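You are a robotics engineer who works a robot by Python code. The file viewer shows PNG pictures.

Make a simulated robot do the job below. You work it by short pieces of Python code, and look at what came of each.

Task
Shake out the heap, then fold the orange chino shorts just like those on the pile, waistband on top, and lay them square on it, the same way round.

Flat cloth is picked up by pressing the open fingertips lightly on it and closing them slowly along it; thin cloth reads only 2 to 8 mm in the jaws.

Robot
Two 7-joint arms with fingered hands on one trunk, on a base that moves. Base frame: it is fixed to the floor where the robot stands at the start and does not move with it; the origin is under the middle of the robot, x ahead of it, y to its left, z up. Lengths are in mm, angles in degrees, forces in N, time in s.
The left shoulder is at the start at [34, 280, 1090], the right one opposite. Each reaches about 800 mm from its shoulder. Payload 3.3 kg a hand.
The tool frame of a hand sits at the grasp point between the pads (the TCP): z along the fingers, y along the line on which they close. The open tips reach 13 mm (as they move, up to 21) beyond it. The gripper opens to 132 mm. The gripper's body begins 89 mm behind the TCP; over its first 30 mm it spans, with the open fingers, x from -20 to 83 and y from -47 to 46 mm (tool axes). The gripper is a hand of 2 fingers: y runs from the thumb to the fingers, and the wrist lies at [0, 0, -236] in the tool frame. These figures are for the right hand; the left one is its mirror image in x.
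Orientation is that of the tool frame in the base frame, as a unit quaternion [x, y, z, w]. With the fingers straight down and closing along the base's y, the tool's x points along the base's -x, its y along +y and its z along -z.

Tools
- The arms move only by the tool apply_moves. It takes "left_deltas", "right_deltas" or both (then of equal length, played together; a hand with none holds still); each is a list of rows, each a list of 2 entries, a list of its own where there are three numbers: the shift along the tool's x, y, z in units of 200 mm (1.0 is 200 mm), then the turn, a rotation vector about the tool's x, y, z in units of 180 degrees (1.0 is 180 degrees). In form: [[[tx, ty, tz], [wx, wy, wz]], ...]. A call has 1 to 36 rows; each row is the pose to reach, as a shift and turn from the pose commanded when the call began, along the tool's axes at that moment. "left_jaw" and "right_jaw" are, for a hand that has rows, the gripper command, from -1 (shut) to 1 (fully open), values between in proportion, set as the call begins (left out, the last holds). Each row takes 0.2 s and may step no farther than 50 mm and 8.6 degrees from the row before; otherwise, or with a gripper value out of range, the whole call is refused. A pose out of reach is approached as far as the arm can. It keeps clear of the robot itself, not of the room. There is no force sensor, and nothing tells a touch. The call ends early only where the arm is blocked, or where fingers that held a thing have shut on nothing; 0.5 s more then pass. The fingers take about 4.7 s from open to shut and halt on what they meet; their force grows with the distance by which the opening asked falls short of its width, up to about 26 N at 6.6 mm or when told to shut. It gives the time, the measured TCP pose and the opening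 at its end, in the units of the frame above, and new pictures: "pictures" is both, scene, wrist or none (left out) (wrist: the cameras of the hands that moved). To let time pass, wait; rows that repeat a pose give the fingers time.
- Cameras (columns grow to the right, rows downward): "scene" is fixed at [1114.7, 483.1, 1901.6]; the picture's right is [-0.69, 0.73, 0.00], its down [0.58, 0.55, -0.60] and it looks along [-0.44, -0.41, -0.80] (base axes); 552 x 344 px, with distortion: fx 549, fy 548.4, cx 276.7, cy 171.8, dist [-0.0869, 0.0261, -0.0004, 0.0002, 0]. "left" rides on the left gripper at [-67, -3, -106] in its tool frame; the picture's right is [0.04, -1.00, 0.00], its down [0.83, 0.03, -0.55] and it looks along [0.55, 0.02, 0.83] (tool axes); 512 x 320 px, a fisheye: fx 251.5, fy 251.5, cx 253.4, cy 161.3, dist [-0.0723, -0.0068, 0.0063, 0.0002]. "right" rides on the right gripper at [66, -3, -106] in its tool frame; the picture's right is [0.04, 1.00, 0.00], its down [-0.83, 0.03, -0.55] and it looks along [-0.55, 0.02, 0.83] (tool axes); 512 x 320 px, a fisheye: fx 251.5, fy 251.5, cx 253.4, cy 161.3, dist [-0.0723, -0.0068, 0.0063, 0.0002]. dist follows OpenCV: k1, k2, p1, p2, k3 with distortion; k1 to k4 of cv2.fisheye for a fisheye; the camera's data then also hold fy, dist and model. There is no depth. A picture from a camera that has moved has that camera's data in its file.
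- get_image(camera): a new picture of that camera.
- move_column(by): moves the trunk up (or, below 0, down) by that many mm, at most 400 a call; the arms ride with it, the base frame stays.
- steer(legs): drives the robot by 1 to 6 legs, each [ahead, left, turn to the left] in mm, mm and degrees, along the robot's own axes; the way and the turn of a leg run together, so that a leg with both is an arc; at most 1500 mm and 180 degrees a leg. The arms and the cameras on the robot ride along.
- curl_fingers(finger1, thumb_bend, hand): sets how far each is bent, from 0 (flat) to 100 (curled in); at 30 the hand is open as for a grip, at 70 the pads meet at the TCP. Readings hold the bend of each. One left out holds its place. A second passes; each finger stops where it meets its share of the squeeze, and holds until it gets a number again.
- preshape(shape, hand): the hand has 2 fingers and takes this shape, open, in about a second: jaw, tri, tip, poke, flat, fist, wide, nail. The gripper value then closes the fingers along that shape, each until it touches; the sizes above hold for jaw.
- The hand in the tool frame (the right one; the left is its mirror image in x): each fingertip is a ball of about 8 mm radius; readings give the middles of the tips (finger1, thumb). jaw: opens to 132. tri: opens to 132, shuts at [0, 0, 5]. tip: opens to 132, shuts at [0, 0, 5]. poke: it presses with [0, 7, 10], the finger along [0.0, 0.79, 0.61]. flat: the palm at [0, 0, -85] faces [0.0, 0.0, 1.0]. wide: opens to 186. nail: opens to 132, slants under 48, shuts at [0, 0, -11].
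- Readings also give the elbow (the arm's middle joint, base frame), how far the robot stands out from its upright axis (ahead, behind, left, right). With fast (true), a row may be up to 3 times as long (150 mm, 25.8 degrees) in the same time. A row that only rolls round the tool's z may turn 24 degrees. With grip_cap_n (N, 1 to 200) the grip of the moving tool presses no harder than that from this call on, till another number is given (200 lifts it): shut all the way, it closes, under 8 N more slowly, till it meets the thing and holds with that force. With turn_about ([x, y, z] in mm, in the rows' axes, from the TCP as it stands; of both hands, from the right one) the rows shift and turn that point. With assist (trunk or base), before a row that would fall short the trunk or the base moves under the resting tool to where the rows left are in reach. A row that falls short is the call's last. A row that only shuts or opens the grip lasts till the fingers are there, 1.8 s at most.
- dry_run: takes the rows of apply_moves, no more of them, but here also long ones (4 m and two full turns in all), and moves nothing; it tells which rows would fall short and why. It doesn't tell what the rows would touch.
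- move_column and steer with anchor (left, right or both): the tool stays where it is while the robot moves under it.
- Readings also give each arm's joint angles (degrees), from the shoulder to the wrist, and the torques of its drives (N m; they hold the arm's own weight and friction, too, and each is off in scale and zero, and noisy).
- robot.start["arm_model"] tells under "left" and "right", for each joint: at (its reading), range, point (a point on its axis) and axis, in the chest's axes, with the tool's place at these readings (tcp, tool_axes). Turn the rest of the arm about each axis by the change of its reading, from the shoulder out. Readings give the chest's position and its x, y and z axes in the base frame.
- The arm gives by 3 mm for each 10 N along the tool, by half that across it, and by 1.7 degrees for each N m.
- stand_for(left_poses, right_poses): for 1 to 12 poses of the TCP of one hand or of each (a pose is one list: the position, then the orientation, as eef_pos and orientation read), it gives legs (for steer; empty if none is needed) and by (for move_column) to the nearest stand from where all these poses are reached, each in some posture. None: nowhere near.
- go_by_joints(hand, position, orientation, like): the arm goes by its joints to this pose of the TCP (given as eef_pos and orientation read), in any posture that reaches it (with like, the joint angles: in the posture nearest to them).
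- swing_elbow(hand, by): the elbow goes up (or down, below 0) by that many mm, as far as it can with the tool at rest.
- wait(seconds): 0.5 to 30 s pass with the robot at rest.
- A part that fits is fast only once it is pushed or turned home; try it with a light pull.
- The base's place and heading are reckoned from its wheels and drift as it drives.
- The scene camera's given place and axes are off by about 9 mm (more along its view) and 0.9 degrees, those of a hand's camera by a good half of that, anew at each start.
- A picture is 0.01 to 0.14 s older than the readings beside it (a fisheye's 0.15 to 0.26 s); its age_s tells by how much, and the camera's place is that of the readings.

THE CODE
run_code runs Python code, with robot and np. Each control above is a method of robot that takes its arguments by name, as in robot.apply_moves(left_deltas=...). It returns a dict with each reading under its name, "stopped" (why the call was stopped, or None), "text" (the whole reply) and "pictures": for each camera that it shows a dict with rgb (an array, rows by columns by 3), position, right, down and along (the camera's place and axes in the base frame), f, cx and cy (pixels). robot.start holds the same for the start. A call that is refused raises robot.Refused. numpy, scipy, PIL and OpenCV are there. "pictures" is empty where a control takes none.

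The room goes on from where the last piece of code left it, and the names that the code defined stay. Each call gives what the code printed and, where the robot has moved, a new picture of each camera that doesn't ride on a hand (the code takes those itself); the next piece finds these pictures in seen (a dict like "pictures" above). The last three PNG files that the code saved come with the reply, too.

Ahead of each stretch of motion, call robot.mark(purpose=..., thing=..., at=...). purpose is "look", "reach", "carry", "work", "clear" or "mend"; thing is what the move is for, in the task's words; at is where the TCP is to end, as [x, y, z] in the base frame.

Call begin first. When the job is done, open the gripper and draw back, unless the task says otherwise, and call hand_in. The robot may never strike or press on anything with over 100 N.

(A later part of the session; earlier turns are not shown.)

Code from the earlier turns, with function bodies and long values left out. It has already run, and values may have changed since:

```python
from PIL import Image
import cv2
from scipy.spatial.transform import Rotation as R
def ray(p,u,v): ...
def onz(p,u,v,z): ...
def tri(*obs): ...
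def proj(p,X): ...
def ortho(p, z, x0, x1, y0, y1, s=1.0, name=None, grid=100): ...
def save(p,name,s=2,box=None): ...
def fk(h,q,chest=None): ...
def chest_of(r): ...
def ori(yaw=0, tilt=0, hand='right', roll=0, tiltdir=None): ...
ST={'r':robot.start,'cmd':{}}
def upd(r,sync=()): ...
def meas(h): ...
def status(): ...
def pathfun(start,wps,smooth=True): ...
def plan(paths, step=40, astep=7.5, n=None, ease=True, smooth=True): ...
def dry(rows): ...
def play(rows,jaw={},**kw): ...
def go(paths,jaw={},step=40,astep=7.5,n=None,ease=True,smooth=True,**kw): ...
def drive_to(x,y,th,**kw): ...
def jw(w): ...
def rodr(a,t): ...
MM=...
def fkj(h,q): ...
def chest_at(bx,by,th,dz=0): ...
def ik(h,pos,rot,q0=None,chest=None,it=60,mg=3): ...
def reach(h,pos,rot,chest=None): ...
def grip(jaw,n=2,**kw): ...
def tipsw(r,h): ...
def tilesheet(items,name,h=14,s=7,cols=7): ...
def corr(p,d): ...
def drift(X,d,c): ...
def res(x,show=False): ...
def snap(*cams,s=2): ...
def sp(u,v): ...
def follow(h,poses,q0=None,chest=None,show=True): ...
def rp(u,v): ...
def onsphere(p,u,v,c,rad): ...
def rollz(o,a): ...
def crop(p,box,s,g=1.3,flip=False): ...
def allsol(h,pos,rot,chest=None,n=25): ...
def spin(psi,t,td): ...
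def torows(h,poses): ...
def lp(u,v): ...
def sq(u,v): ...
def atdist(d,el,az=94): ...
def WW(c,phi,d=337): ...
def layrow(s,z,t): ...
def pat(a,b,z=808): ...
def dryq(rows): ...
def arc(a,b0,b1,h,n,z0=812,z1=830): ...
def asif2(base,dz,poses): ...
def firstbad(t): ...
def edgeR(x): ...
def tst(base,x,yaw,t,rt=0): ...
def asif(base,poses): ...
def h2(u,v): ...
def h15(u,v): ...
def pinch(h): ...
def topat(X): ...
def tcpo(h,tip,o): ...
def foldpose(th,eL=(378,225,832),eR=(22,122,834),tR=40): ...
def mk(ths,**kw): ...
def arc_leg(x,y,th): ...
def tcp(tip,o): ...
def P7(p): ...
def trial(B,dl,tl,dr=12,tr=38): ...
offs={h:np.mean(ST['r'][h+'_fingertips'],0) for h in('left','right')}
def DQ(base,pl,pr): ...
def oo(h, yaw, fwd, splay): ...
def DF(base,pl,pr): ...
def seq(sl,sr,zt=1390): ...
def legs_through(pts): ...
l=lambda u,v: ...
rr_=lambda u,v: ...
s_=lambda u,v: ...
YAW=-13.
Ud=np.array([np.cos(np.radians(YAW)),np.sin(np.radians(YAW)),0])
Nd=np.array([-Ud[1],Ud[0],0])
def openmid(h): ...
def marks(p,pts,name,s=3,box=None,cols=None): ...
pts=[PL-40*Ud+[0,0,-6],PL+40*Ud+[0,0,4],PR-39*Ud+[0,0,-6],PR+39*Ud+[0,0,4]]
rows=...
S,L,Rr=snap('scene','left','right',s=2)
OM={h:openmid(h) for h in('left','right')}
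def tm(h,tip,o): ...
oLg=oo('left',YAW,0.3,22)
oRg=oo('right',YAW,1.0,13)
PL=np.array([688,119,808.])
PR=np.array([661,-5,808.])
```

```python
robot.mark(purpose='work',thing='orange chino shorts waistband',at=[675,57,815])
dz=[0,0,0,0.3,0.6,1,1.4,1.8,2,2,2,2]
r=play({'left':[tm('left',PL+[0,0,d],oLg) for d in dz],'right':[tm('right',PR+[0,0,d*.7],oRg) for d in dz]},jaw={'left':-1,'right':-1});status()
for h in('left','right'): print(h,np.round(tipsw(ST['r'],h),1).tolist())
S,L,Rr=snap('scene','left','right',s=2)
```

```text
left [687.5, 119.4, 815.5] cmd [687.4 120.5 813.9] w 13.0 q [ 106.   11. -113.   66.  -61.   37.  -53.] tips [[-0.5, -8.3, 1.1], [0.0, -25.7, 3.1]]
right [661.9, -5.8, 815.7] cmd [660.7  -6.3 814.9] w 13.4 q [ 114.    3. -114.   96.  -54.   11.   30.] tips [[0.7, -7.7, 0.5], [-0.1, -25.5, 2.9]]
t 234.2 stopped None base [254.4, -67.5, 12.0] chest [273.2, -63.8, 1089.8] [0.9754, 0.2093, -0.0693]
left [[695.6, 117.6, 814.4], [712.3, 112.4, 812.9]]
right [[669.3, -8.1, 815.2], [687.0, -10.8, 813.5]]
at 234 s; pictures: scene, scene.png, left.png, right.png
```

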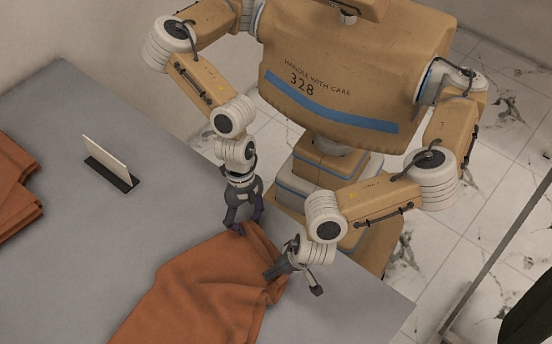

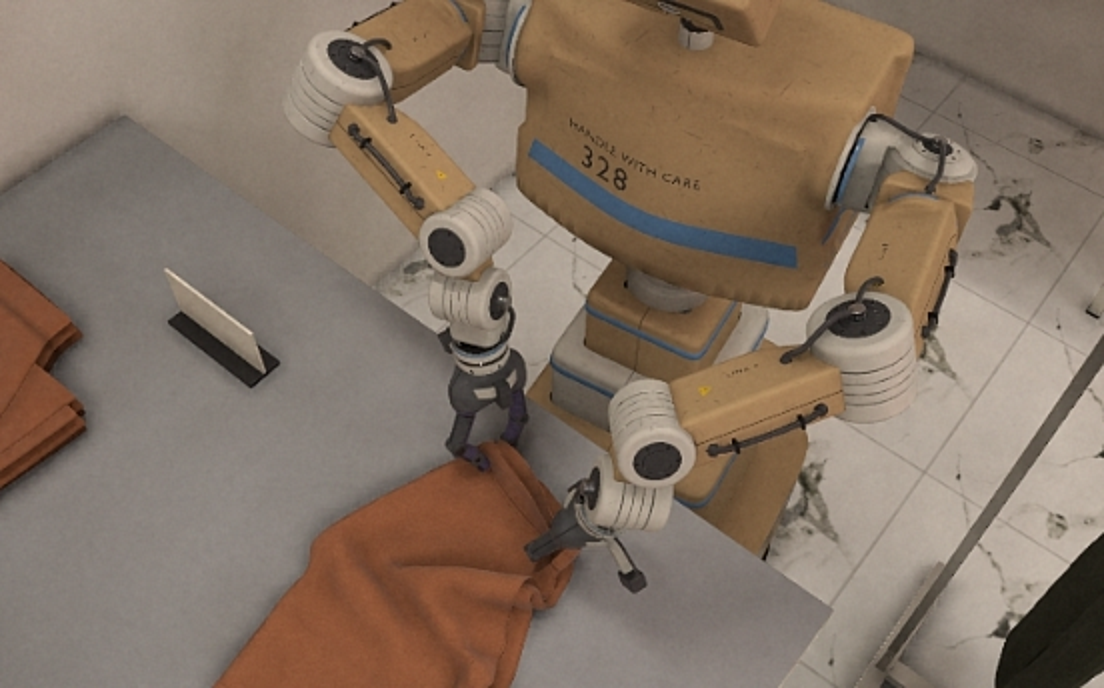

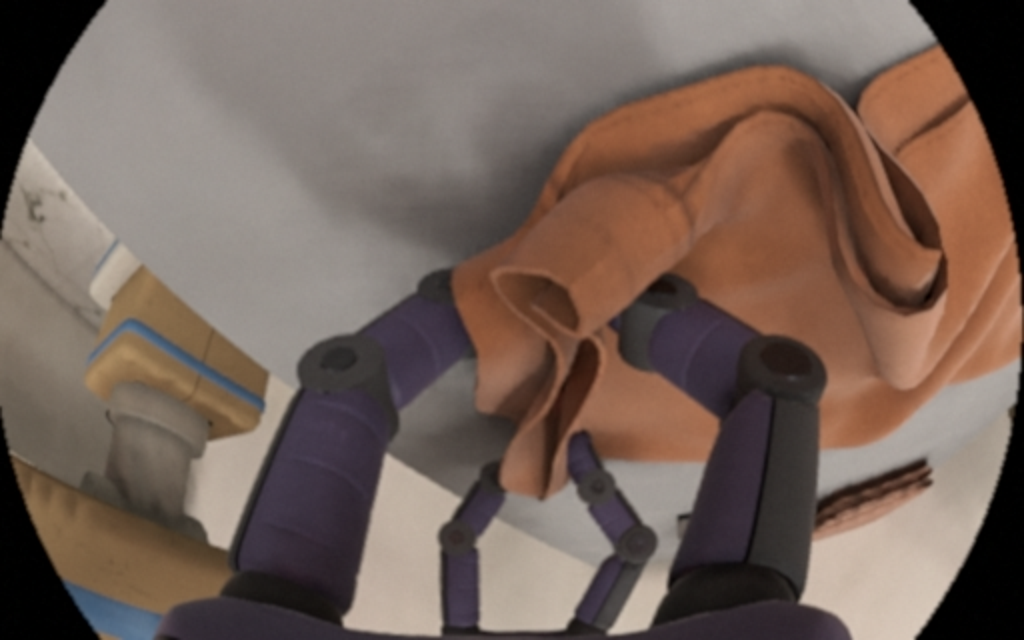

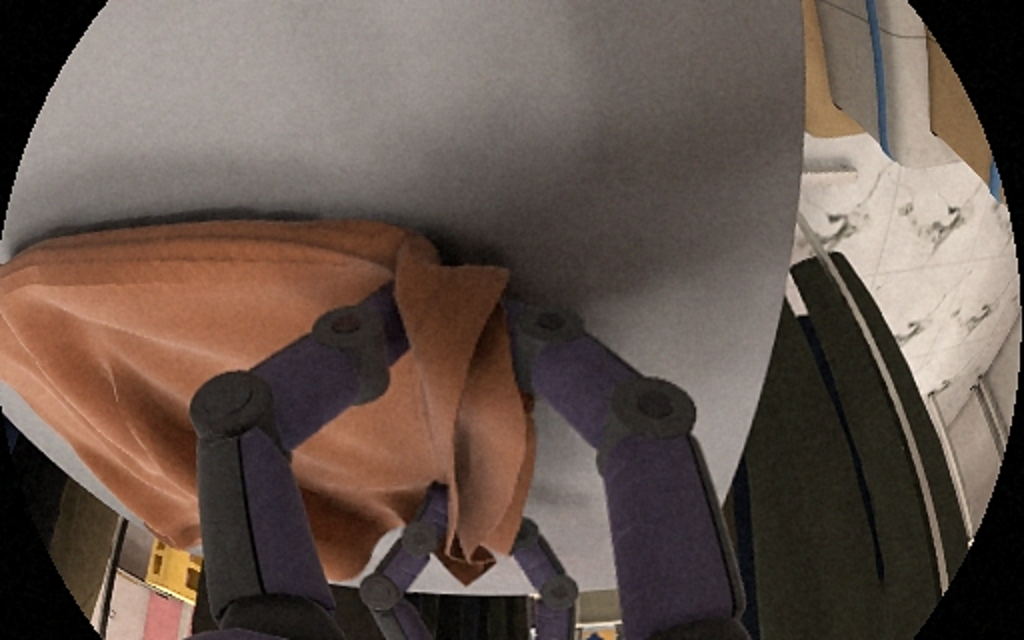

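```python
for h in('left','right'): offs[h]=np.mean(np.array(ST['r'][h+'_fingertips']),0)
GL,GR=pinch('left'),pinch('right');print(GL,GR,np.linalg.norm(GL-GR),offs)
robot.mark(purpose='carry',thing='orange chino shorts',at=[720,50,900])
d=Ud*22+[0,0,85]
go({'left':[tcpo('left',GL+d,oo('left',YAW,8,22))],'right':[tcpo('right',GR+d,oo('right',YAW,8,13))]},step=25);status()
S,L,Rr=snap('scene','left','right',s=2)
```

```text
[703.94726975 114.98010083 813.64951115] [678.12563473  -9.46508216 814.34502753] 127.09777396777922 {'left': array([ -0.25, -17.  ,   2.1 ]), 'right': array([  0.3, -16.6,   1.7])}
left [708.3, 114.2, 897.9] cmd [708.8 114.4 898.3] w 11.2 q [ 114.   14. -108.   70.  -63.   37.  -52.] tips [[-0.5, -8.3, 1.1], [0.0, -27.2, 4.5]]
right [683.3, -11.2, 899.1] cmd [683.3 -10.7 898.7] w 9.8 q [ 126.    3. -111.   96.  -60.   17.   30.] tips [[0.3, -6.0, 2.3], [0.2, -26.2, 4.7]]
t 235.7 stopped None base [254.4, -67.5, 12.0] chest [273.6, -63.4, 1089.7] [0.9754, 0.2093, -0.0698]
at 236 s; pictures: scene, scene.png, left.png, right.png
```

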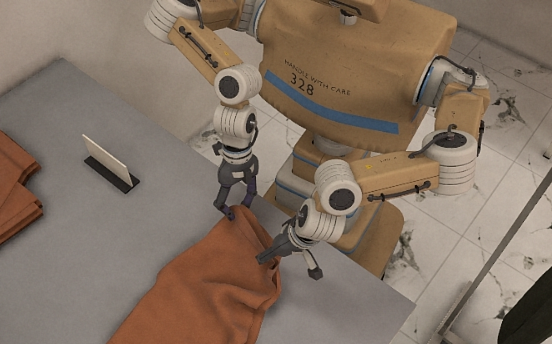

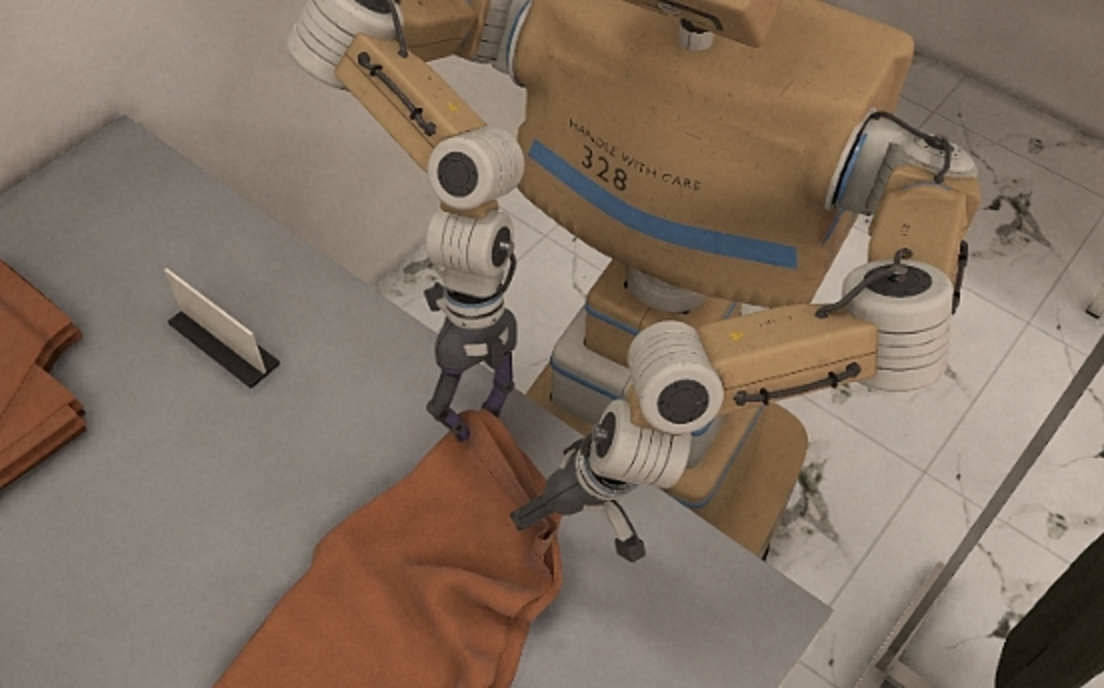

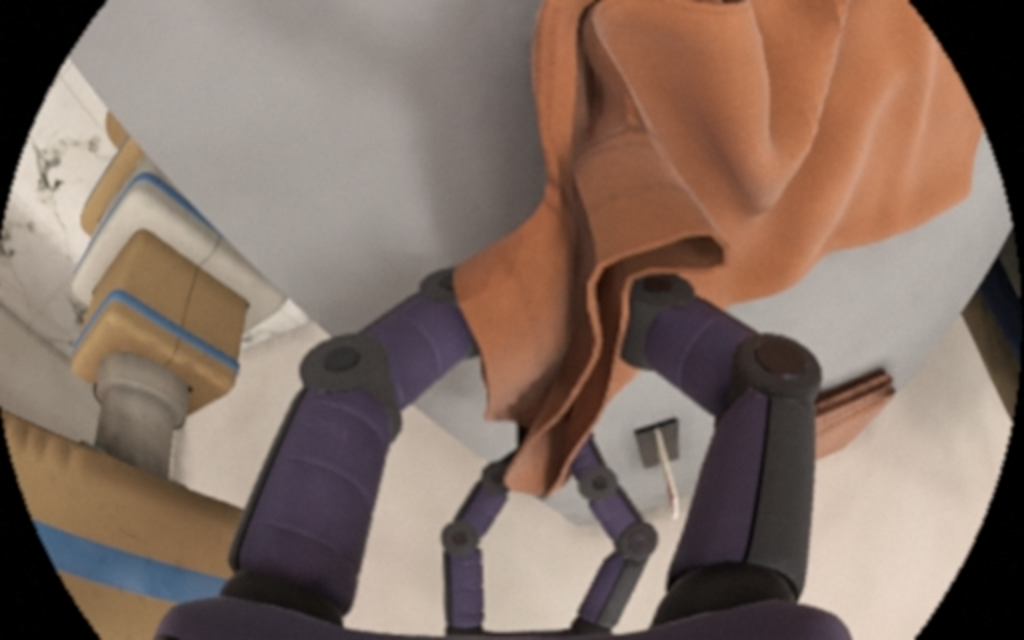

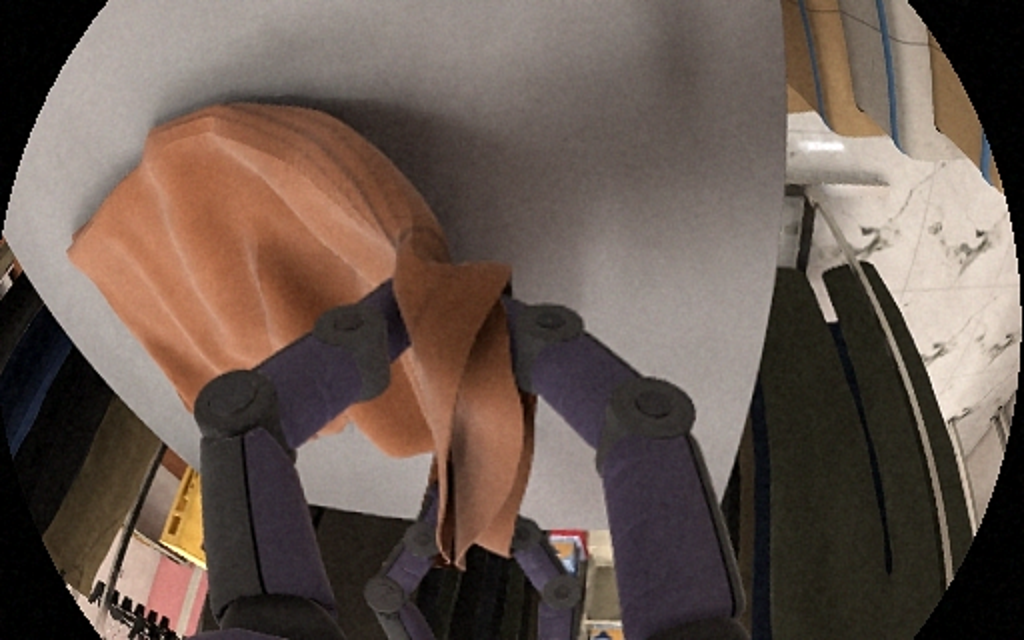

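```python
for h in('left','right'): offs[h]=np.mean(np.array(ST['r'][h+'_fingertips']),0)
def pair(c,yaw,fwd,sl,sr,w=131,dzl=0):
    a=np.radians(yaw);n=np.array([-np.sin(a),np.cos(a),0]);c=np.array(c,float)
    return {'left':tcpo('left',c+n*w/2+[0,0,dzl/2],oo('left',yaw,fwd,sl)),'right':tcpo('right',c-n*w/2-[0,0,dzl/2],oo('right',yaw,fwd,sr))}
def pp(W): 
    P=[pair(*w) for w in W];return {h:[p[h] for p in P] for h in('left','right')}
for cy,yw in [(-40,15),(0,10),(-71,21)]:
    W=[((765,40,1020),-9,25,22,13,129),((775,20+cy*.3,1180),-3+yw*.3,48,23,12,131),((745,cy,1390),yw,70,25,10,133)]
    rows=plan(pp(W),step=45)
    print(cy,yw,len(rows['left']),dryq(rows))
    for h in rows: follow(h,rows[h])
```

```text
-40 15 13 every row is in reach
left end q [160.   3. -90.  65. -68.   6. -26.] maxerr 0.0 elbow y 225.0 335.0
right end q [ 169.   20. -105.   80.  -67.   13.  -29.] maxerr 0.0 elbow y -390.0 -266.0
0 10 13 every row is in reach
left end q [156.  13. -89.  71. -64.   8. -33.] maxerr 0.0 elbow y 279.0 339.0
right end q [ 169.    9. -105.   73.  -70.   13.  -24.] maxerr 0.0 elbow y -334.0 -266.0
-71 21 13 every row is in reach
left end q [164.  -9. -93.  54. -73.   8. -23.] maxerr 0.0 elbow y 161.0 334.0
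right end q [ 169.   29. -107.   83.  -61.   17.  -36.] maxerr 0.0 elbow y -431.0 -265.0
at 236 s; pictures: scene
```

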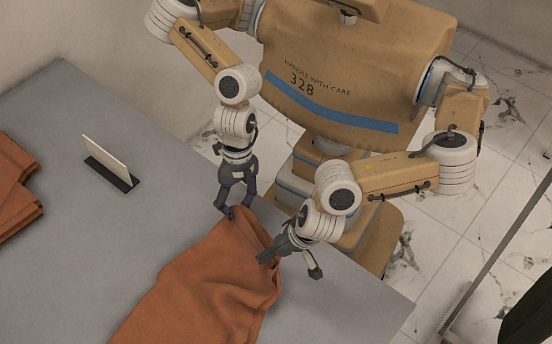

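```python
W=[((765,40,1020),-9,25,22,13,129),((775,10,1180),1,48,23,12,131),((740,-40,1385),15,70,25,10,133)]
rows=plan(pp(W),step=42);print(dryq(rows))
robot.mark(purpose='carry',thing='orange chino shorts',at=[740,-40,1385])
play(rows);status();print(ST['r']['stands out'])
S,L,Rr=snap('scene','left','right',s=2)
```

```text
every row is in reach
left [712.8, 19.0, 1369.5] cmd [ 714.3   22.9 1369.2] w 10.6 q [160.   4. -89.  69. -69.   5. -24.] tips [[0.6, -7.5, -0.5], [-1.0, -26.8, 4.0]]
right [747.2, -108.4, 1371.2] cmd [ 748.8 -106.9 1371.1] w 9.0 q [ 168.   21. -102.   83.  -69.   12.  -28.] tips [[-0.2, -7.6, 1.0], [0.2, -25.2, 3.7]]
t 239.6 stopped None base [254.4, -67.5, 12.0] chest [272.0, -64.7, 1090.2] [0.9755, 0.2093, -0.068]
[500.0, 300.0, 340.0, 430.0]
at 241 s; pictures: scene, scene.png, left.png, right.png
```

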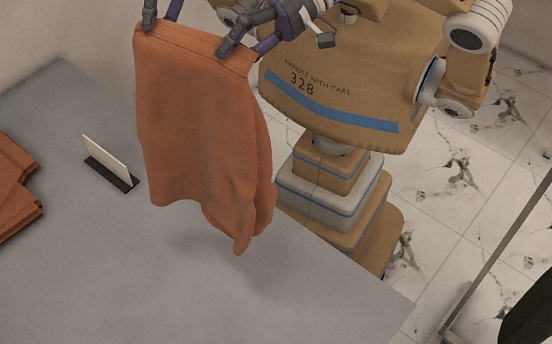

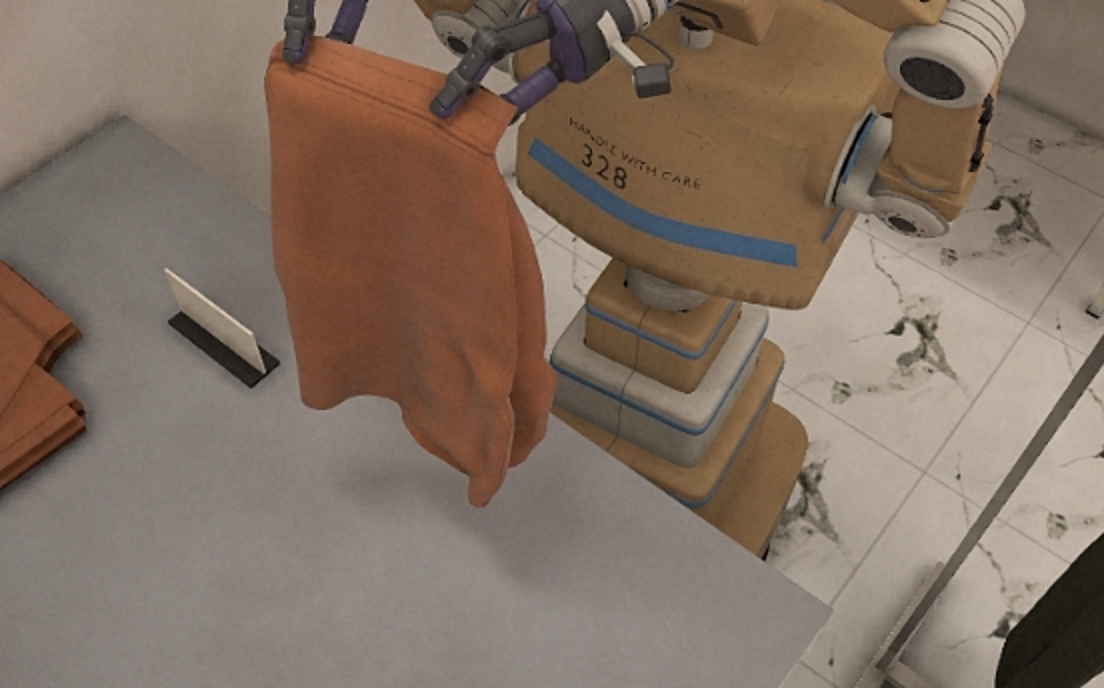

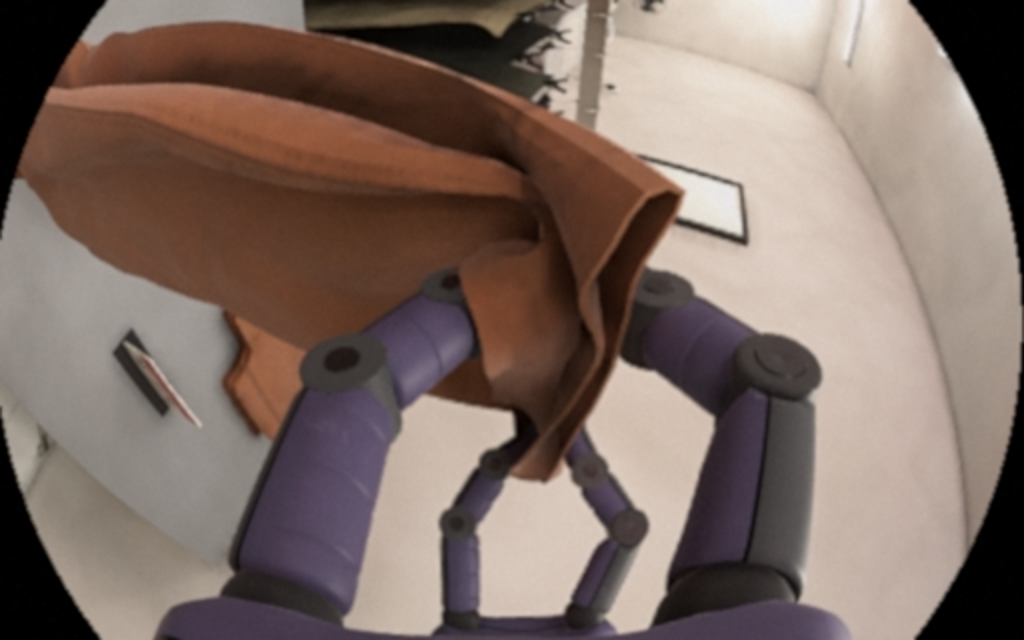

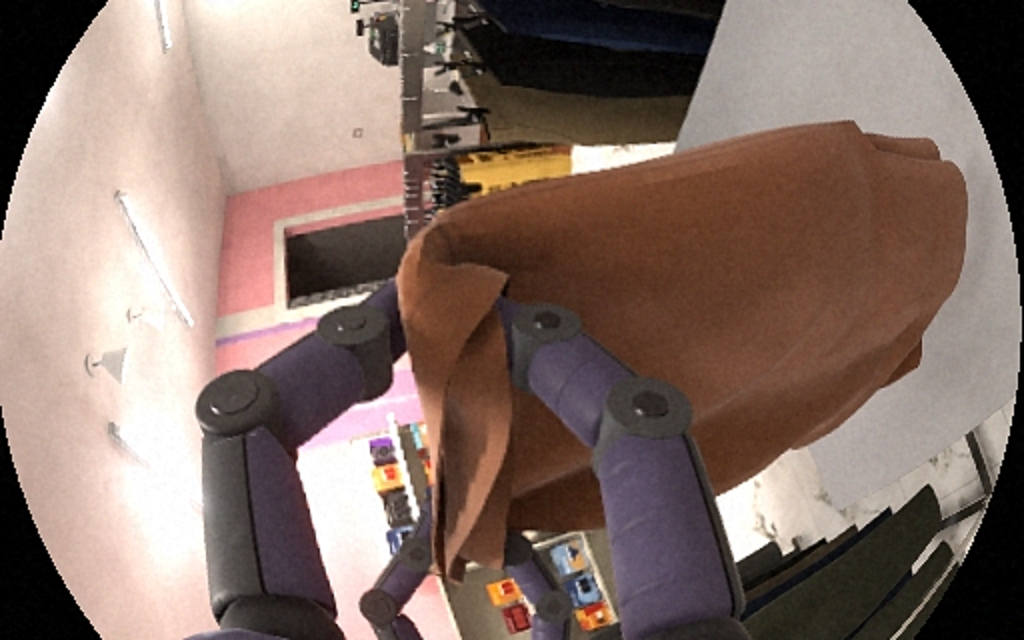

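```python
S,L,Rr=snap('scene','left','right',s=0)
save(S,'s.png',4.2,box=(110,0,310,270));save(Rr,'r.png',5,box=(330,40,512,260));save(L,'l.png',4,box=(0,0,300,220))
print(pinch('left'),pinch('right'))
```

```text
[ 720.07225426   20.34606758 1385.07329188] [ 754.58561445 -105.95347671 1385.82702031]
at 242 s; pictures: s.png, r.png, l.png
```

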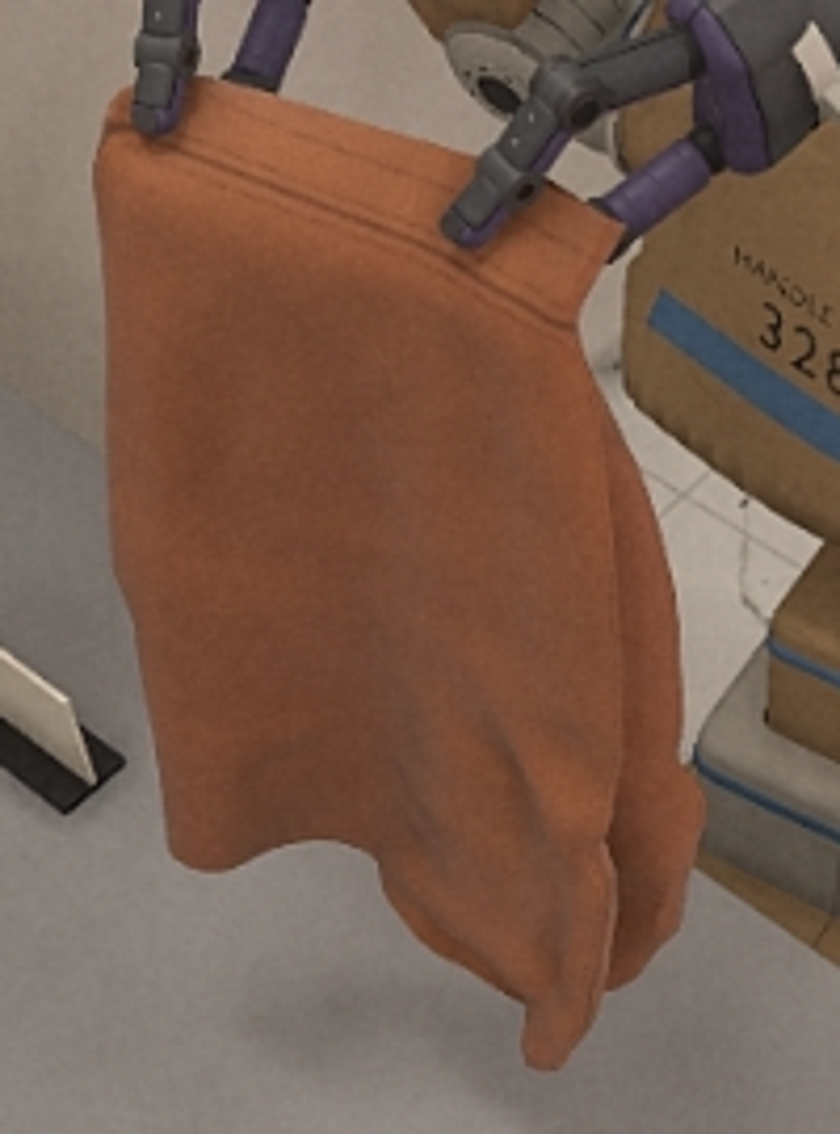

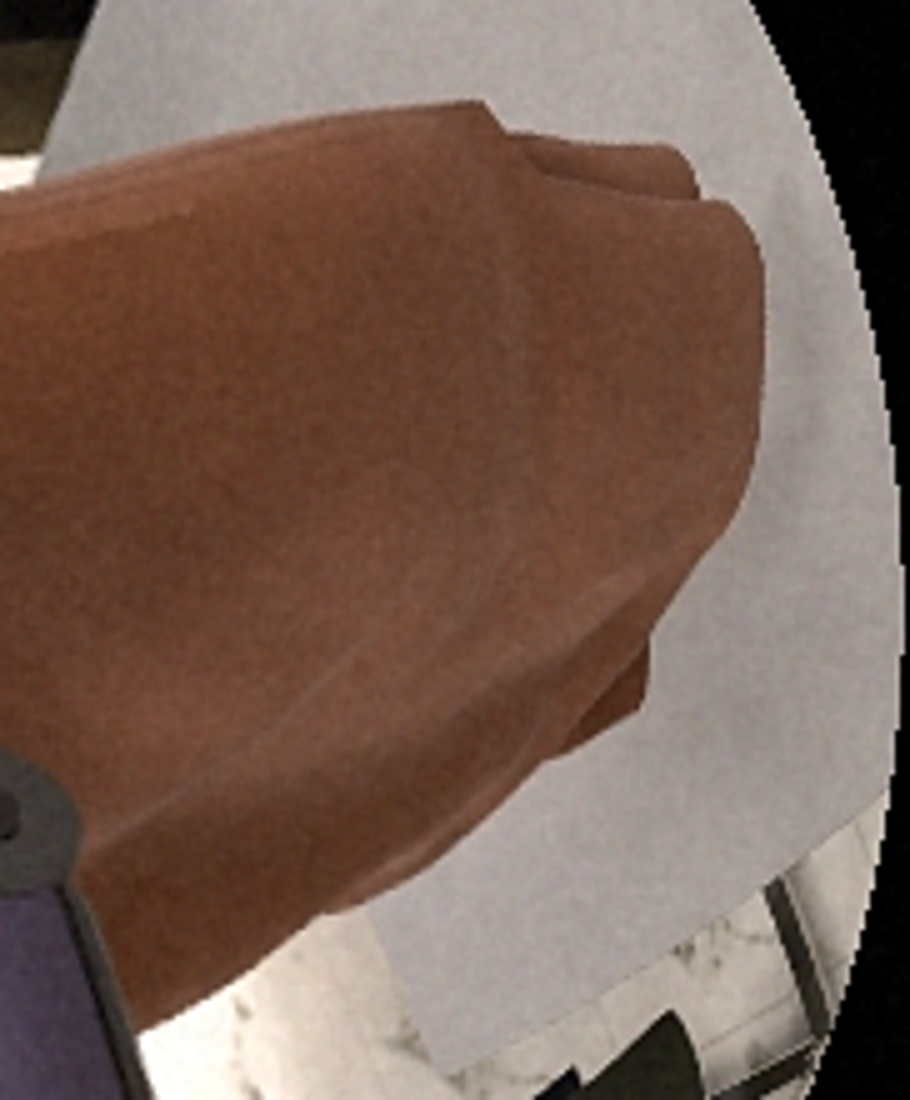

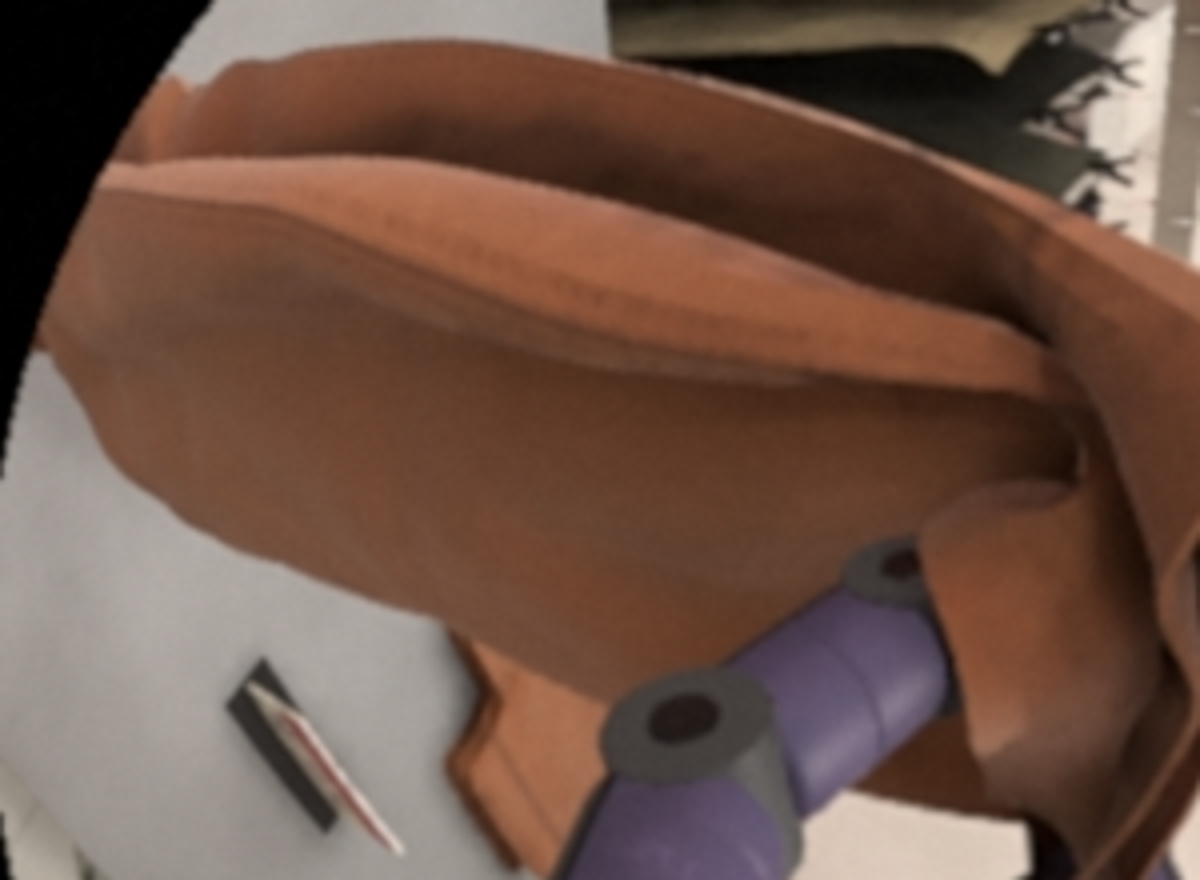

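```python
s_=lambda u,v:(S,110+u/4.2-.5,v/4.2-.5);rr_=lambda u,v:(Rr,330+u/5-.5,40+v/5-.5);l=lambda u,v:(L,u/4-.5,v/4-.5)
C=(pinch('left')+pinch('right'))/2;a=np.radians(15);U_=np.array([np.cos(a),np.sin(a),0]);N_=np.array([-U_[1],U_[0],0])
def rel(t): X,res=t;d=X-C;return X,np.round([d@U_,d@N_,d[2]]),res
print('inner hem',rel(tri(s_(178,858),rr_(682,150))))
print('outer hem',rel(tri(s_(548,1068),rr_(643,705))))
print('outer hem L',rel(tri(s_(548,1068),l(170,80))))
print('crotch',rel(tri(s_(116,572),rr_(485,102))))
print('upper waist corner',rel(tri(s_(622,225),(L,682/2,190/2))))
```

```text
inner hem (array([ 826. , -126.9,  964. ]), array([  64., -104., -421.]), [0.5, 0.5])
outer hem (array([723.1,  62. , 879.9]), array([  13.,  105., -506.]), [31.7, 31.7])
outer hem L (array([792.6,  99. , 990.4]), array([  90.,  123., -395.]), [0.6, 0.6])
crotch (array([ 809.2, -136. , 1159.3]), array([  45., -109., -226.]), [1.2, 1.2])
upper waist corner (array([ 698.5,   62.5, 1403.4]), array([-10., 112.,  18.]), [1.4, 1.4])
at 242 s; pictures: none, as the robot has not moved
```

```python
print(np.degrees(MM['right']['lo']).round(),np.degrees(MM['right']['hi']).round())
print(np.degrees(MM['left']['lo']).round(),np.degrees(MM['left']['hi']).round())
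print(ST['r']['right_elbow'],ST['r']['left_elbow'],ST['r']['stands out'])
bx,by,bt=ST['r']['robot x, y, heading'];Rb=R.from_euler('z',-bt,degrees=True)
print('elbow rel',Rb.apply(np.array(ST['r']['right_elbow'])-[bx,by,0]).round())
def wall(x): return -868+0.1*(x-640)
def cyline(x): return -630+(x-930)*.061
SEQ=[(900,1385,70),(900,1290,65),(1040,1190,58),(1190,1110,55),(1120,1060,40),(1030,980,25),(965,900,10),(955,862,5)]
def seqW(sl,sr,S_=SEQ): return [((x,cyline(x),z),3.5,t,sl,sr,133) for x,z,t in S_]
rng=np.random.default_rng(0)
def swivels(h,pose,chest,n=40):
    m=MM[h];out=[]
    q=np.array(ST['r'][h+'_joint angles'],float)
    for k in range(n):
        q0=q+rng.normal(0,35,7)
        qq,e,E=ik(h,*pose,q0,chest,it=40,mg=2)
        if e<1: out.append((E,qq))
    return out
for base in [(505,-480,-6),(505,-440,-10)]:
    P=pp(seqW(25,10));ch=chest_at(*base);print(base)
    for w,pose in zip(SEQ,P['right']):
        o=swivels('right',pose,ch)
        if not o: print(w,'none');continue
        o.sort(key=lambda t:t[0][2]);print(w,[(int(E[2]),int(E[1]-wall(E[0]))) for E,q in o[::max(1,len(o)//7)]])
```

```text
[ -66.  -23. -147.    2.  -84. -115. -172.] [170. 147. 147. 144.  84. 115. 172.]
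[ -66.  -23. -147.    2.  -84. -115. -172.] [170. 147. 147. 144.  84. 115. 172.]
[442.0, -397.0, 1360.0] [346.0, 229.0, 1358.0] [500.0, 300.0, 340.0, 430.0]
elbow rel [ 115. -361. 1360.]
(505, -480, -6)
(900, 1385, 70) [(1332, -35), (1332, -35), (1333, -35), (1333, -34), (1334, -34), (1335, -34), (1335, -34), (1335, -34)]
(900, 1290, 65) [(1303, -69), (1303, -68), (1304, -68), (1305, -68), (1311, -66), (1312, -65), (1313, -65), (1315, -64)]
(1040, 1190, 58) [(1242, -55), (1263, -54), (1276, -51), (1282, -49), (1292, -45), (1294, -44), (1302, -39), (1311, -32)]
(1190, 1110, 55) [(1161, 29), (1218, 23), (1225, 24), (1230, 26), (1238, 29), (1244, 32), (1254, 39), (1264, 49)]
(1120, 1060, 40) [(1024, 130), (1211, 5), (1230, 6), (1243, 10), (1245, 10), (1253, 13), (1258, 16), (1280, 32)]
(1030, 980, 25) [(1186, -28), (1199, -28), (1215, -27), (1229, -23), (1242, -18), (1259, -10), (1263, -7), (1277, 2)]
(965, 900, 10) [(1167, -35), (1177, -35), (1188, -33), (1199, -31), (1208, -28), (1224, -22), (1229, -20), (1238, -14)]
(955, 862, 5) [(1148, -30), (1150, -30), (1161, -29), (1187, -23), (1197, -20), (1204, -17), (1215, -11), (1234, 1)]
(505, -440, -10)
(900, 1385, 70) [(1317, -12), (1319, -12), (1322, -10), (1324, -9), (1325, -8), (1326, -8), (1326, -7), (1327, -7)]
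(900, 1290, 65) [(1281, -48), (1283, -48), (1286, -47), (1291, -45), (1297, -41), (1299, -40), (1302, -37), (1304, -36)]
(1040, 1190, 58) [(1213, -26), (1250, -28), (1264, -25), (1272, -22), (1279, -19), (1284, -17), (1293, -11), (1299, -7)]
(1190, 1110, 55) [(1069, 154), (1196, 72), (1208, 68), (1215, 68), (1222, 68), (1238, 74), (1243, 77), (1248, 82)]
(1120, 1060, 40) [(1180, 55), (1212, 45), (1221, 45), (1229, 46), (1234, 47), (1239, 48), (1248, 51), (1260, 57)]
(1030, 980, 25) [(1182, 4), (1205, 5), (1219, 7), (1229, 10), (1239, 14), (1256, 24), (1266, 31), (1277, 42)]
(965, 900, 10) [(1167, -2), (1169, -2), (1199, 2), (1206, 4), (1209, 5), (1219, 9), (1232, 16), (1249, 28)]
(955, 862, 5) [(1149, 4), (1156, 4), (1168, 6), (1191, 11), (1203, 17), (1212, 21), (1219, 26), (1234, 38)]
at 242 s; pictures: none, as the robot has not moved
```

```python
def allsol(h,pose,chest,n=120,mg=2):
    m=MM[h];out=[];lo=np.degrees(m['lo']);hi=np.degrees(m['hi'])
    for k in range(n):
        q0=lo+(hi-lo)*rng.uniform(.1,.9,7)
        qq,e,E=ik(h,*pose,q0,chest,it=50,mg=mg)
        if e<1: out.append((E,qq))
    return out
base=(505,-480,-6);P=pp(seqW(25,10));ch=chest_at(*base)
for w,pose in list(zip(SEQ,P['right']))[::1]:
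    o=allsol('right',pose,ch,70);o.sort(key=lambda t:t[0][2]);print(w,len(o))
    for E,q in o[::max(1,len(o)//6)]: print('   ',E.round(),int(E[1]-wall(E[0])),q.round())
```

```text
(900, 1385, 70) 42
    [ 576. -910. 1333.] -35 [164.  35. -83.  92. -82.  11. -34.]
    [ 572. -910. 1334.] -34 [166.  35. -85.  92. -81.  12. -34.]
    [ 565. -910. 1335.] -34 [-13. 145.  92.  93. -78.  14. -33.]
    [ 541. -908. 1341.] -29 [ -6. 145.  81.  95. -69.  18. -30.]
    [ 541. -908. 1341.] -29 [ -6. 145.  80.  95. -69.  18. -30.]
    [ 540. -908. 1341.] -29 [ -6. 145.  80.  95. -69.  18. -30.]
(900, 1290, 65) 37
    [ 595. -941. 1303.] -68 [-24. 139. 101. 114. -82.   9. -20.]
    [ 594. -942. 1304.] -68 [157.  41. -79. 114. -82.   9. -20.]
    [ 590. -942. 1305.] -68 [-22. 138.  99. 114. -80.   9. -20.]
    [ 559. -940. 1315.] -64 [-13. 138.  85. 115. -70.  12. -18.]
    [ 483. -907. 1342.] -23 [ 11. 145.  49. 117. -41.  18. -12.]
    [ 483. -907. 1342.] -23 [ 11. 145.  50. 117. -41.  18. -12.]
    [ 483. -907. 1342.] -23 [ 11. 145.  50. 117. -41.  18. -12.]
(1040, 1190, 58) 17
    [ 715. -914. 1231.] -53 [124.  32. -69.  95. -82. -12. -39.]
    [ 714. -914. 1232.] -53 [125.  32. -70.  95. -81. -12. -39.]
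    [ 713. -915. 1233.] -53 [125.  32. -71.  95. -81. -11. -39.]
    [ 711. -915. 1236.] -54 [126.  33. -72.  95. -80. -11. -39.]
    [ 709. -916. 1238.] -54 [127.  33. -74.  96. -79. -10. -39.]
    [ 675. -917. 1274.] -52 [140.  34. -95.  99. -64.  -2. -33.]
    [ 655. -910. 1295.] -43 [ 148.   33. -108.  100.  -55.    2.  -29.]
    [ 645. -905. 1306.] -37 [ 152.   31. -115.  101.  -49.    3.  -27.]
    [ 601. -854. 1352.] 17 [ 168.   20. -145.  103.  -22.    9.  -15.]
(1190, 1110, 55) 51
    [ 796. -715. 1049.] 137 [ 80. -16.   9.  64.   2. -85. 170.]
    [ 795. -706. 1055.] 146 [ 81. -17.   8.  63.  18. -85. 156.]
    [ 802. -772. 1080.] 80 [  86.   -4.    4.   52.  -55.  -75. -134.]
    [ 787. -824. 1161.] 29 [104.  11. -52.  45. -67. -28. -87.]
    [ 783. -827. 1173.] 26 [108.  13. -63.  46. -65. -20. -81.]
    [ 758. -831. 1228.] 25 [ 124.   14. -109.   56.  -45.    7.  -51.]
    [ 743. -700. 1256.] 158 [135. -20. 145.  56.  46.   6.  35.]
(1120, 1060, 40) 28
    [ 792. -719. 1023.] 133 [  74.  -14.    3.   77.    8. -108.  170.]
    [ 793. -724. 1025.] 128 [  75.  -13.   -2.   76.   21. -108.  161.]
    [ 797. -732. 1039.] 119 [  78.  -10.  -12.   71.   47. -110.  143.]
    [ 801. -735. 1071.] 116 [  85.   -9.  -20.   59.   76. -113.  120.]
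    [ 774. -844. 1184.] 10 [111.  16. -68.  56. -81. -12. -64.]
    [ 764. -850. 1205.] 5 [117.  18. -84.  61. -73.  -1. -57.]
    [ 739. -845. 1252.] 12 [ 130.   17. -115.   70.  -52.   16.  -40.]
(1030, 980, 25) 11
    [ 756. -885. 1187.] -28 [114.  25. -85.  82. -82.   4. -42.]
    [ 756. -885. 1187.] -28 [114.  25. -85.  82. -82.   4. -42.]
    [ 756. -885. 1187.] -28 [114.  25. -85.  82. -82.   4. -42.]
    [ 755. -885. 1189.] -28 [114.  25. -86.  82. -81.   5. -42.]
    [ 755. -885. 1189.] -28 [114.  25. -86.  82. -81.   5. -42.]
    [ 754. -885. 1191.] -28 [115.  25. -87.  82. -80.   5. -42.]
    [ 745. -885. 1212.] -27 [121.  26. -97.  85. -72.  11. -38.]
    [ 743. -885. 1215.] -26 [122.  25. -99.  85. -71.  12. -38.]
    [ 722. -870. 1259.] -10 [ 134.   22. -122.   89.  -51.   21.  -28.]
    [ 714. -860. 1274.] 0 [ 138.   20. -130.   91.  -43.   24.  -24.]
    [ 702. -834. 1299.] 27 [ 145.   14. -145.   93.  -26.   27.  -16.]
(965, 900, 10) 18
    [ 759. -892. 1168.] -36 [110.  27. -92.  89. -82.  13. -36.]
    [ 759. -892. 1168.] -35 [110.  27. -92.  89. -82.  13. -36.]
    [ 759. -892. 1168.] -35 [110.  27. -92.  89. -82.  13. -36.]
    [ 759. -892. 1170.] -35 [111.  27. -93.  89. -81.  13. -36.]
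    [ 751. -890. 1192.] -33 [ 117.   26. -103.   91.  -73.   18.  -33.]
    [ 745. -886. 1211.] -28 [ 122.   25. -112.   93.  -65.   22.  -30.]
(955, 862, 5) 14
    [ 768. -886. 1148.] -30 [106.  25. -93.  85. -82.  13. -38.]
    [ 768. -885. 1148.] -30 [106.  25. -93.  85. -82.  13. -38.]
    [ 768. -886. 1148.] -30 [106.  25. -93.  85. -82.  13. -38.]
    [ 767. -886. 1152.] -30 [107.  25. -95.  86. -81.  14. -37.]
    [ 767. -885. 1153.] -30 [107.  25. -96.  86. -80.  15. -37.]
    [ 750. -866. 1220.] -9 [ 125.   21. -126.   92.  -52.   28.  -25.]
    [ 746. -858. 1232.] 0 [ 128.   19. -132.   93.  -45.   30.  -22.]
at 242 s; pictures: none, as the robot has not moved
```

```python
import time
def wall(x): return -868+(0.1 if x>640 else .06)*(x-640)
def shoulder(h,ch):
    P_=fkj(h,np.radians(ST['r'][h+'_joint angles']))[3];return P_
Pq=fkj('right',np.radians(ST['r']['right_joint angles']))[3];print(Pq.round())
l1=np.linalg.norm(Pq[3]-Pq[1]);l2=np.linalg.norm(Pq[5]-Pq[3]);print(l1,l2)
KEY=[(850,1385),(900,1275),(1000,1215),(1175,1190),(1180,1090),(1090,1020),(1000,930),(955,862)]
qR0=np.array([130,15,-105,70,-60,10,-35.]);qL0=np.array([130,0,-100,55,-60,10,-35.])
def evalpose(base,dz,x,z,f,sl,sr):
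    ch=chest_at(*base,dz);P=pair((x,cyline(x),z),3.5,f,sl,sr,133)
    qr,er,Er=ik('right',*P['right'],qR0,ch,it=30,mg=3)
    if er>1: return None
    ql,el,El=ik('left',*P['left'],qL0,ch,it=30,mg=3)
    if el>1: return None
    return Er[1]-wall(Er[0]),qr,ql
t0=time.time()
for base,dz in [((500,-350,-15),0),((500,-390,-15),0),((500,-380,-20),0),((450,-380,-15),0),((450,-380,-15),120)]:
  for sl,sr in [(35,0),(42,-8)]:
    o=[]
    for x,z in KEY:
        res=[(f,evalpose(base,dz,x,z,f,sl,sr)) for f in range(0,91,15)]
        o.append(' '.join('%d:%d'%(f,e[0]) for f,e in res if e))
    print(base,dz,sl,sr);print('   '+' | '.join(o))
print(time.time()-t0)
```

```text
[[  16. -214.    1.]
 [  16. -280.    1.]
 [  32. -312.   81.]
 [  77. -360.  275.]
 [ 139. -204.  384.]
 [ 209. -195.  377.]
 [ 261. -182.  362.]]
292.5875706230823 234.63665502568253
(500, -350, -15) 0 35 0
   90:11 | 45:108 60:45 75:11 90:-11 | 45:116 60:53 75:18 90:-6 | 60:200 75:105 90:76 | 60:130 75:84 90:72 | 30:178 45:87 60:44 75:21 90:23 | 15:125 30:60 45:22 60:-4 75:-14 90:4 | 0:153 15:72 30:29 45:0 60:-21 75:-14
(500, -350, -15) 0 42 -8
   90:35 | 45:131 60:67 75:35 90:16 | 45:137 60:77 75:43 90:18 | 60:221 75:128 90:98 | 60:153 75:106 90:94 | 30:197 45:111 60:69 75:44 90:55 | 15:146 30:84 45:48 60:21 75:12 90:37 | 0:172 15:95 30:54 45:27 60:0 75:18
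(500, -390, -15) 0 35 0
    | 45:83 60:23 75:-9 90:-29 | 45:93 60:33 75:-1 90:-26 | 60:174 75:84 90:55 | 60:109 75:63 90:52 | 30:154 45:66 60:24 75:0 90:6 | 15:102 30:39 45:3 60:-23 75:-36 90:-6 | 0:129 15:51 30:10 45:-17 60:-44 75:-33 90:-3
(500, -390, -15) 0 42 -8
   90:21 | 45:111 60:50 75:21 90:12 | 45:118 60:61 75:31 90:11 | 60:205 75:112 90:82 | 60:136 75:90 90:78 | 30:180 45:94 60:54 75:30 90:52 | 15:128 30:67 45:35 60:14 75:19 90:113 | 0:154 15:78 30:41 45:20 60:-2 75:104 90:88
(500, -380, -20) 0 35 0
    | 45:104 60:41 75:6 90:-17 | 45:121 60:53 75:16 90:-10 | 75:119 90:85 | 60:156 75:94 90:81 | 30:201 45:95 60:47 75:22 90:25 | 15:142 30:64 45:22 60:-6 75:-18 90:5 | 0:180 15:78 30:30 45:-1 60:-26 75:-20 90:9
(500, -380, -20) 0 42 -8
   75:65 90:32 | 45:128 60:66 75:34 90:17 | 45:145 60:80 75:45 90:20 | 75:144 90:109 | 60:182 75:119 90:104 | 45:121 60:75 75:49 90:60 | 15:165 30:90 45:51 60:25 75:20 90:38 | 0:202 15:103 30:58 45:31 60:4 75:15 90:29
(450, -380, -15) 0 35 0
   75:42 90:4 | 45:118 60:46 75:7 90:-17 | 45:146 60:64 75:22 90:-3 | 75:167 90:113 | 75:126 90:108 | 45:121 60:63 75:37 90:40 | 15:187 30:82 45:34 60:3 75:-7 90:17 | 15:100 30:43 45:8 60:-16 75:-10 90:23
(450, -380, -15) 0 42 -8
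   75:67 90:32 | 45:141 60:72 75:36 90:16 | 45:170 60:91 75:51 90:25 | 75:194 90:136 | 75:149 90:130 | 45:147 60:90 75:63 90:69 | 15:211 30:108 45:62 60:34 75:27 90:45 | 15:125 30:71 45:39 60:14 75:22
(450, -380, -15) 120 35 0
   30:194 45:81 60:25 75:-6 90:-26 | 30:103 45:38 60:2 75:-21 | 30:160 45:69 60:25 75:-3 90:-17 | 60:193 75:115 90:103 | 60:191 75:123 90:140 | 45:98 60:58 75:49 90:73 | 15:155 30:72 45:33 60:13 75:27 | 15:99 30:46 45:16 60:10
(450, -380, -15) 120 42 -8
   30:217 45:109 60:51 75:23 90:12 | 30:128 45:64 60:32 75:15 90:8 | 30:183 45:96 60:54 75:27 90:17 | 75:138 90:124 | 60:213 75:144 90:155 | 45:124 60:84 75:74 90:98 | 15:180 30:99 45:61 60:41 75:53 90:82 | 15:125 30:74 45:44 60:44 75:58
3.184295892715454
at 242 s; pictures: none, as the robot has not moved
```

```python
KEY=[(900,1275),(1000,1215),(1090,1195),(1175,1190),(1180,1090),(1090,1020),(1000,930),(955,862)]
def bestf(base,dz,x,z,sl,sr,j4=33):
    for f in range(0,91,3):
        e=evalpose(base,dz,x,z,f,sl,sr)
        if e and e[1][3]>j4 and e[2][3]>j4-5 and e[1][4]>-78: return f,int(e[0]),int(e[1][3]),int(e[2][3])
for base in [(505,-350,-15),(505,-330,-15),(505,-360,-20),(505,-330,-22),(505,-370,-10)]:
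  for sl,sr in [(30,3),(36,-2),(42,-8)]:
    B=[bestf(base,0,x,z,sl,sr) for x,z in KEY]
    if any(b is None for b in B): print(base,sl,sr,B);continue
    P=pp([((x,cyline(x),z),3.5,b[0],sl,sr,133) for (x,z),b in zip(KEY,B)])
    print(base,sl,sr,[b[:2] for b in B]);print('     ',DF(base,P['left'],P['right'])[:200])
```

```text
(505, -350, -15) 30 3 [(66, 21), (36, 179), (48, 154), (66, 132), (54, 155), (30, 163), (6, 187), (0, 140)]
      left hand would fall short: row 2, 3, 4, 5, 6 (row 2: the arm would meet the robot's body; short by 27.0 mm and 8.0 degrees; another posture of the arm reaches the last pose; with assist the robot loo
(505, -350, -15) 36 -2 [(57, 58), (36, 187), (48, 163), (63, 161), (54, 164), (30, 173), (6, 197), (0, 150)]
      every row is in reach
(505, -350, -15) 42 -8 [(66, 51), (39, 172), (48, 180), (63, 178), (54, 181), (30, 188), (6, 211), (0, 165)]
      every row is in reach
(505, -330, -15) 30 3 [None, (54, 77, 83, 50), (57, 110, 64, 39), (69, 130, 49, 28), (57, 149, 42, 28), (30, 179, 36, 33), (6, 200, 35, 43), (0, 155, 52, 56)]
(505, -330, -15) 36 -2 [(57, 70), (33, 222), (48, 177), (63, 174), (54, 178), (30, 186), (6, 211), (0, 163)]
      left hand would fall short: row 2, 4, 5 (row 2: the arm would meet the robot's body; short by 12.0 mm and 3.0 degrees; another posture of the arm reaches the last pose; with assist the robot looks for
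(505, -330, -15) 42 -8 [(63, 68), (39, 184), (48, 191), (63, 189), (54, 192), (30, 199), (6, 222), (0, 176)]
      every row is in reach
(505, -360, -20) 30 3 [(48, 91), (39, 173), (51, 159), (69, 149), (60, 153), (36, 147), (12, 166), (0, 177)]
      every row is in reach
(505, -360, -20) 36 -2 [(33, 220), (39, 183), (51, 169), (69, 158), (60, 162), (33, 185), (12, 177), (0, 187)]
      every row is in reach
(505, -360, -20) 42 -8 [(54, 94), (39, 198), (51, 185), (69, 176), (60, 180), (33, 201), (12, 192), (0, 202)]
      every row is in reach
(505, -330, -22) 30 3 [(63, 61), (42, 182), (54, 172), (75, 156), (66, 159), (39, 162), (15, 180), (3, 191)]
      every row is in reach
(505, -330, -22) 36 -2 [(48, 130), (39, 219), (54, 179), (72, 178), (66, 165), (36, 195), (12, 216), (3, 197)]
      every row is in reach
(505, -330, -22) 42 -8 [(51, 129), (39, 230), (54, 193), (72, 192), (63, 196), (36, 208), (12, 228), (3, 208)]
      every row is in reach
(505, -370, -10) 30 3 [(63, 6), (42, 88), (51, 91), (66, 89), (57, 89), (24, 165), (3, 159), (0, 93)]
      left hand would fall short: row 2, 3, 4, 5, 6, 7 (row 2: the arm would meet the robot's body; short by 13.0 mm and 2.0 degrees; another posture of the arm reaches the last pose; with assist the robot 
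(505, -370, -10) 36 -2 [(69, 7), (30, 201), (45, 143), (63, 116), (51, 133), (24, 176), (6, 142), (0, 106)]
      left hand would fall short: row 4 (row 4: the arm would meet the robot's body; short by 35.0 mm and 7.0 degrees; another posture of the arm reaches the last pose; with assist the robot looks for a pla
(505, -370, -10) 42 -8 [None, (48, 91, 83, 71), (42, 190, 36, 40), (60, 152, 46, 35), (48, 176, 36, 34), (24, 194, 36, 51), (9, 138, 64, 72), (3, 109, 77, 79)]
at 242 s; pictures: scene
```

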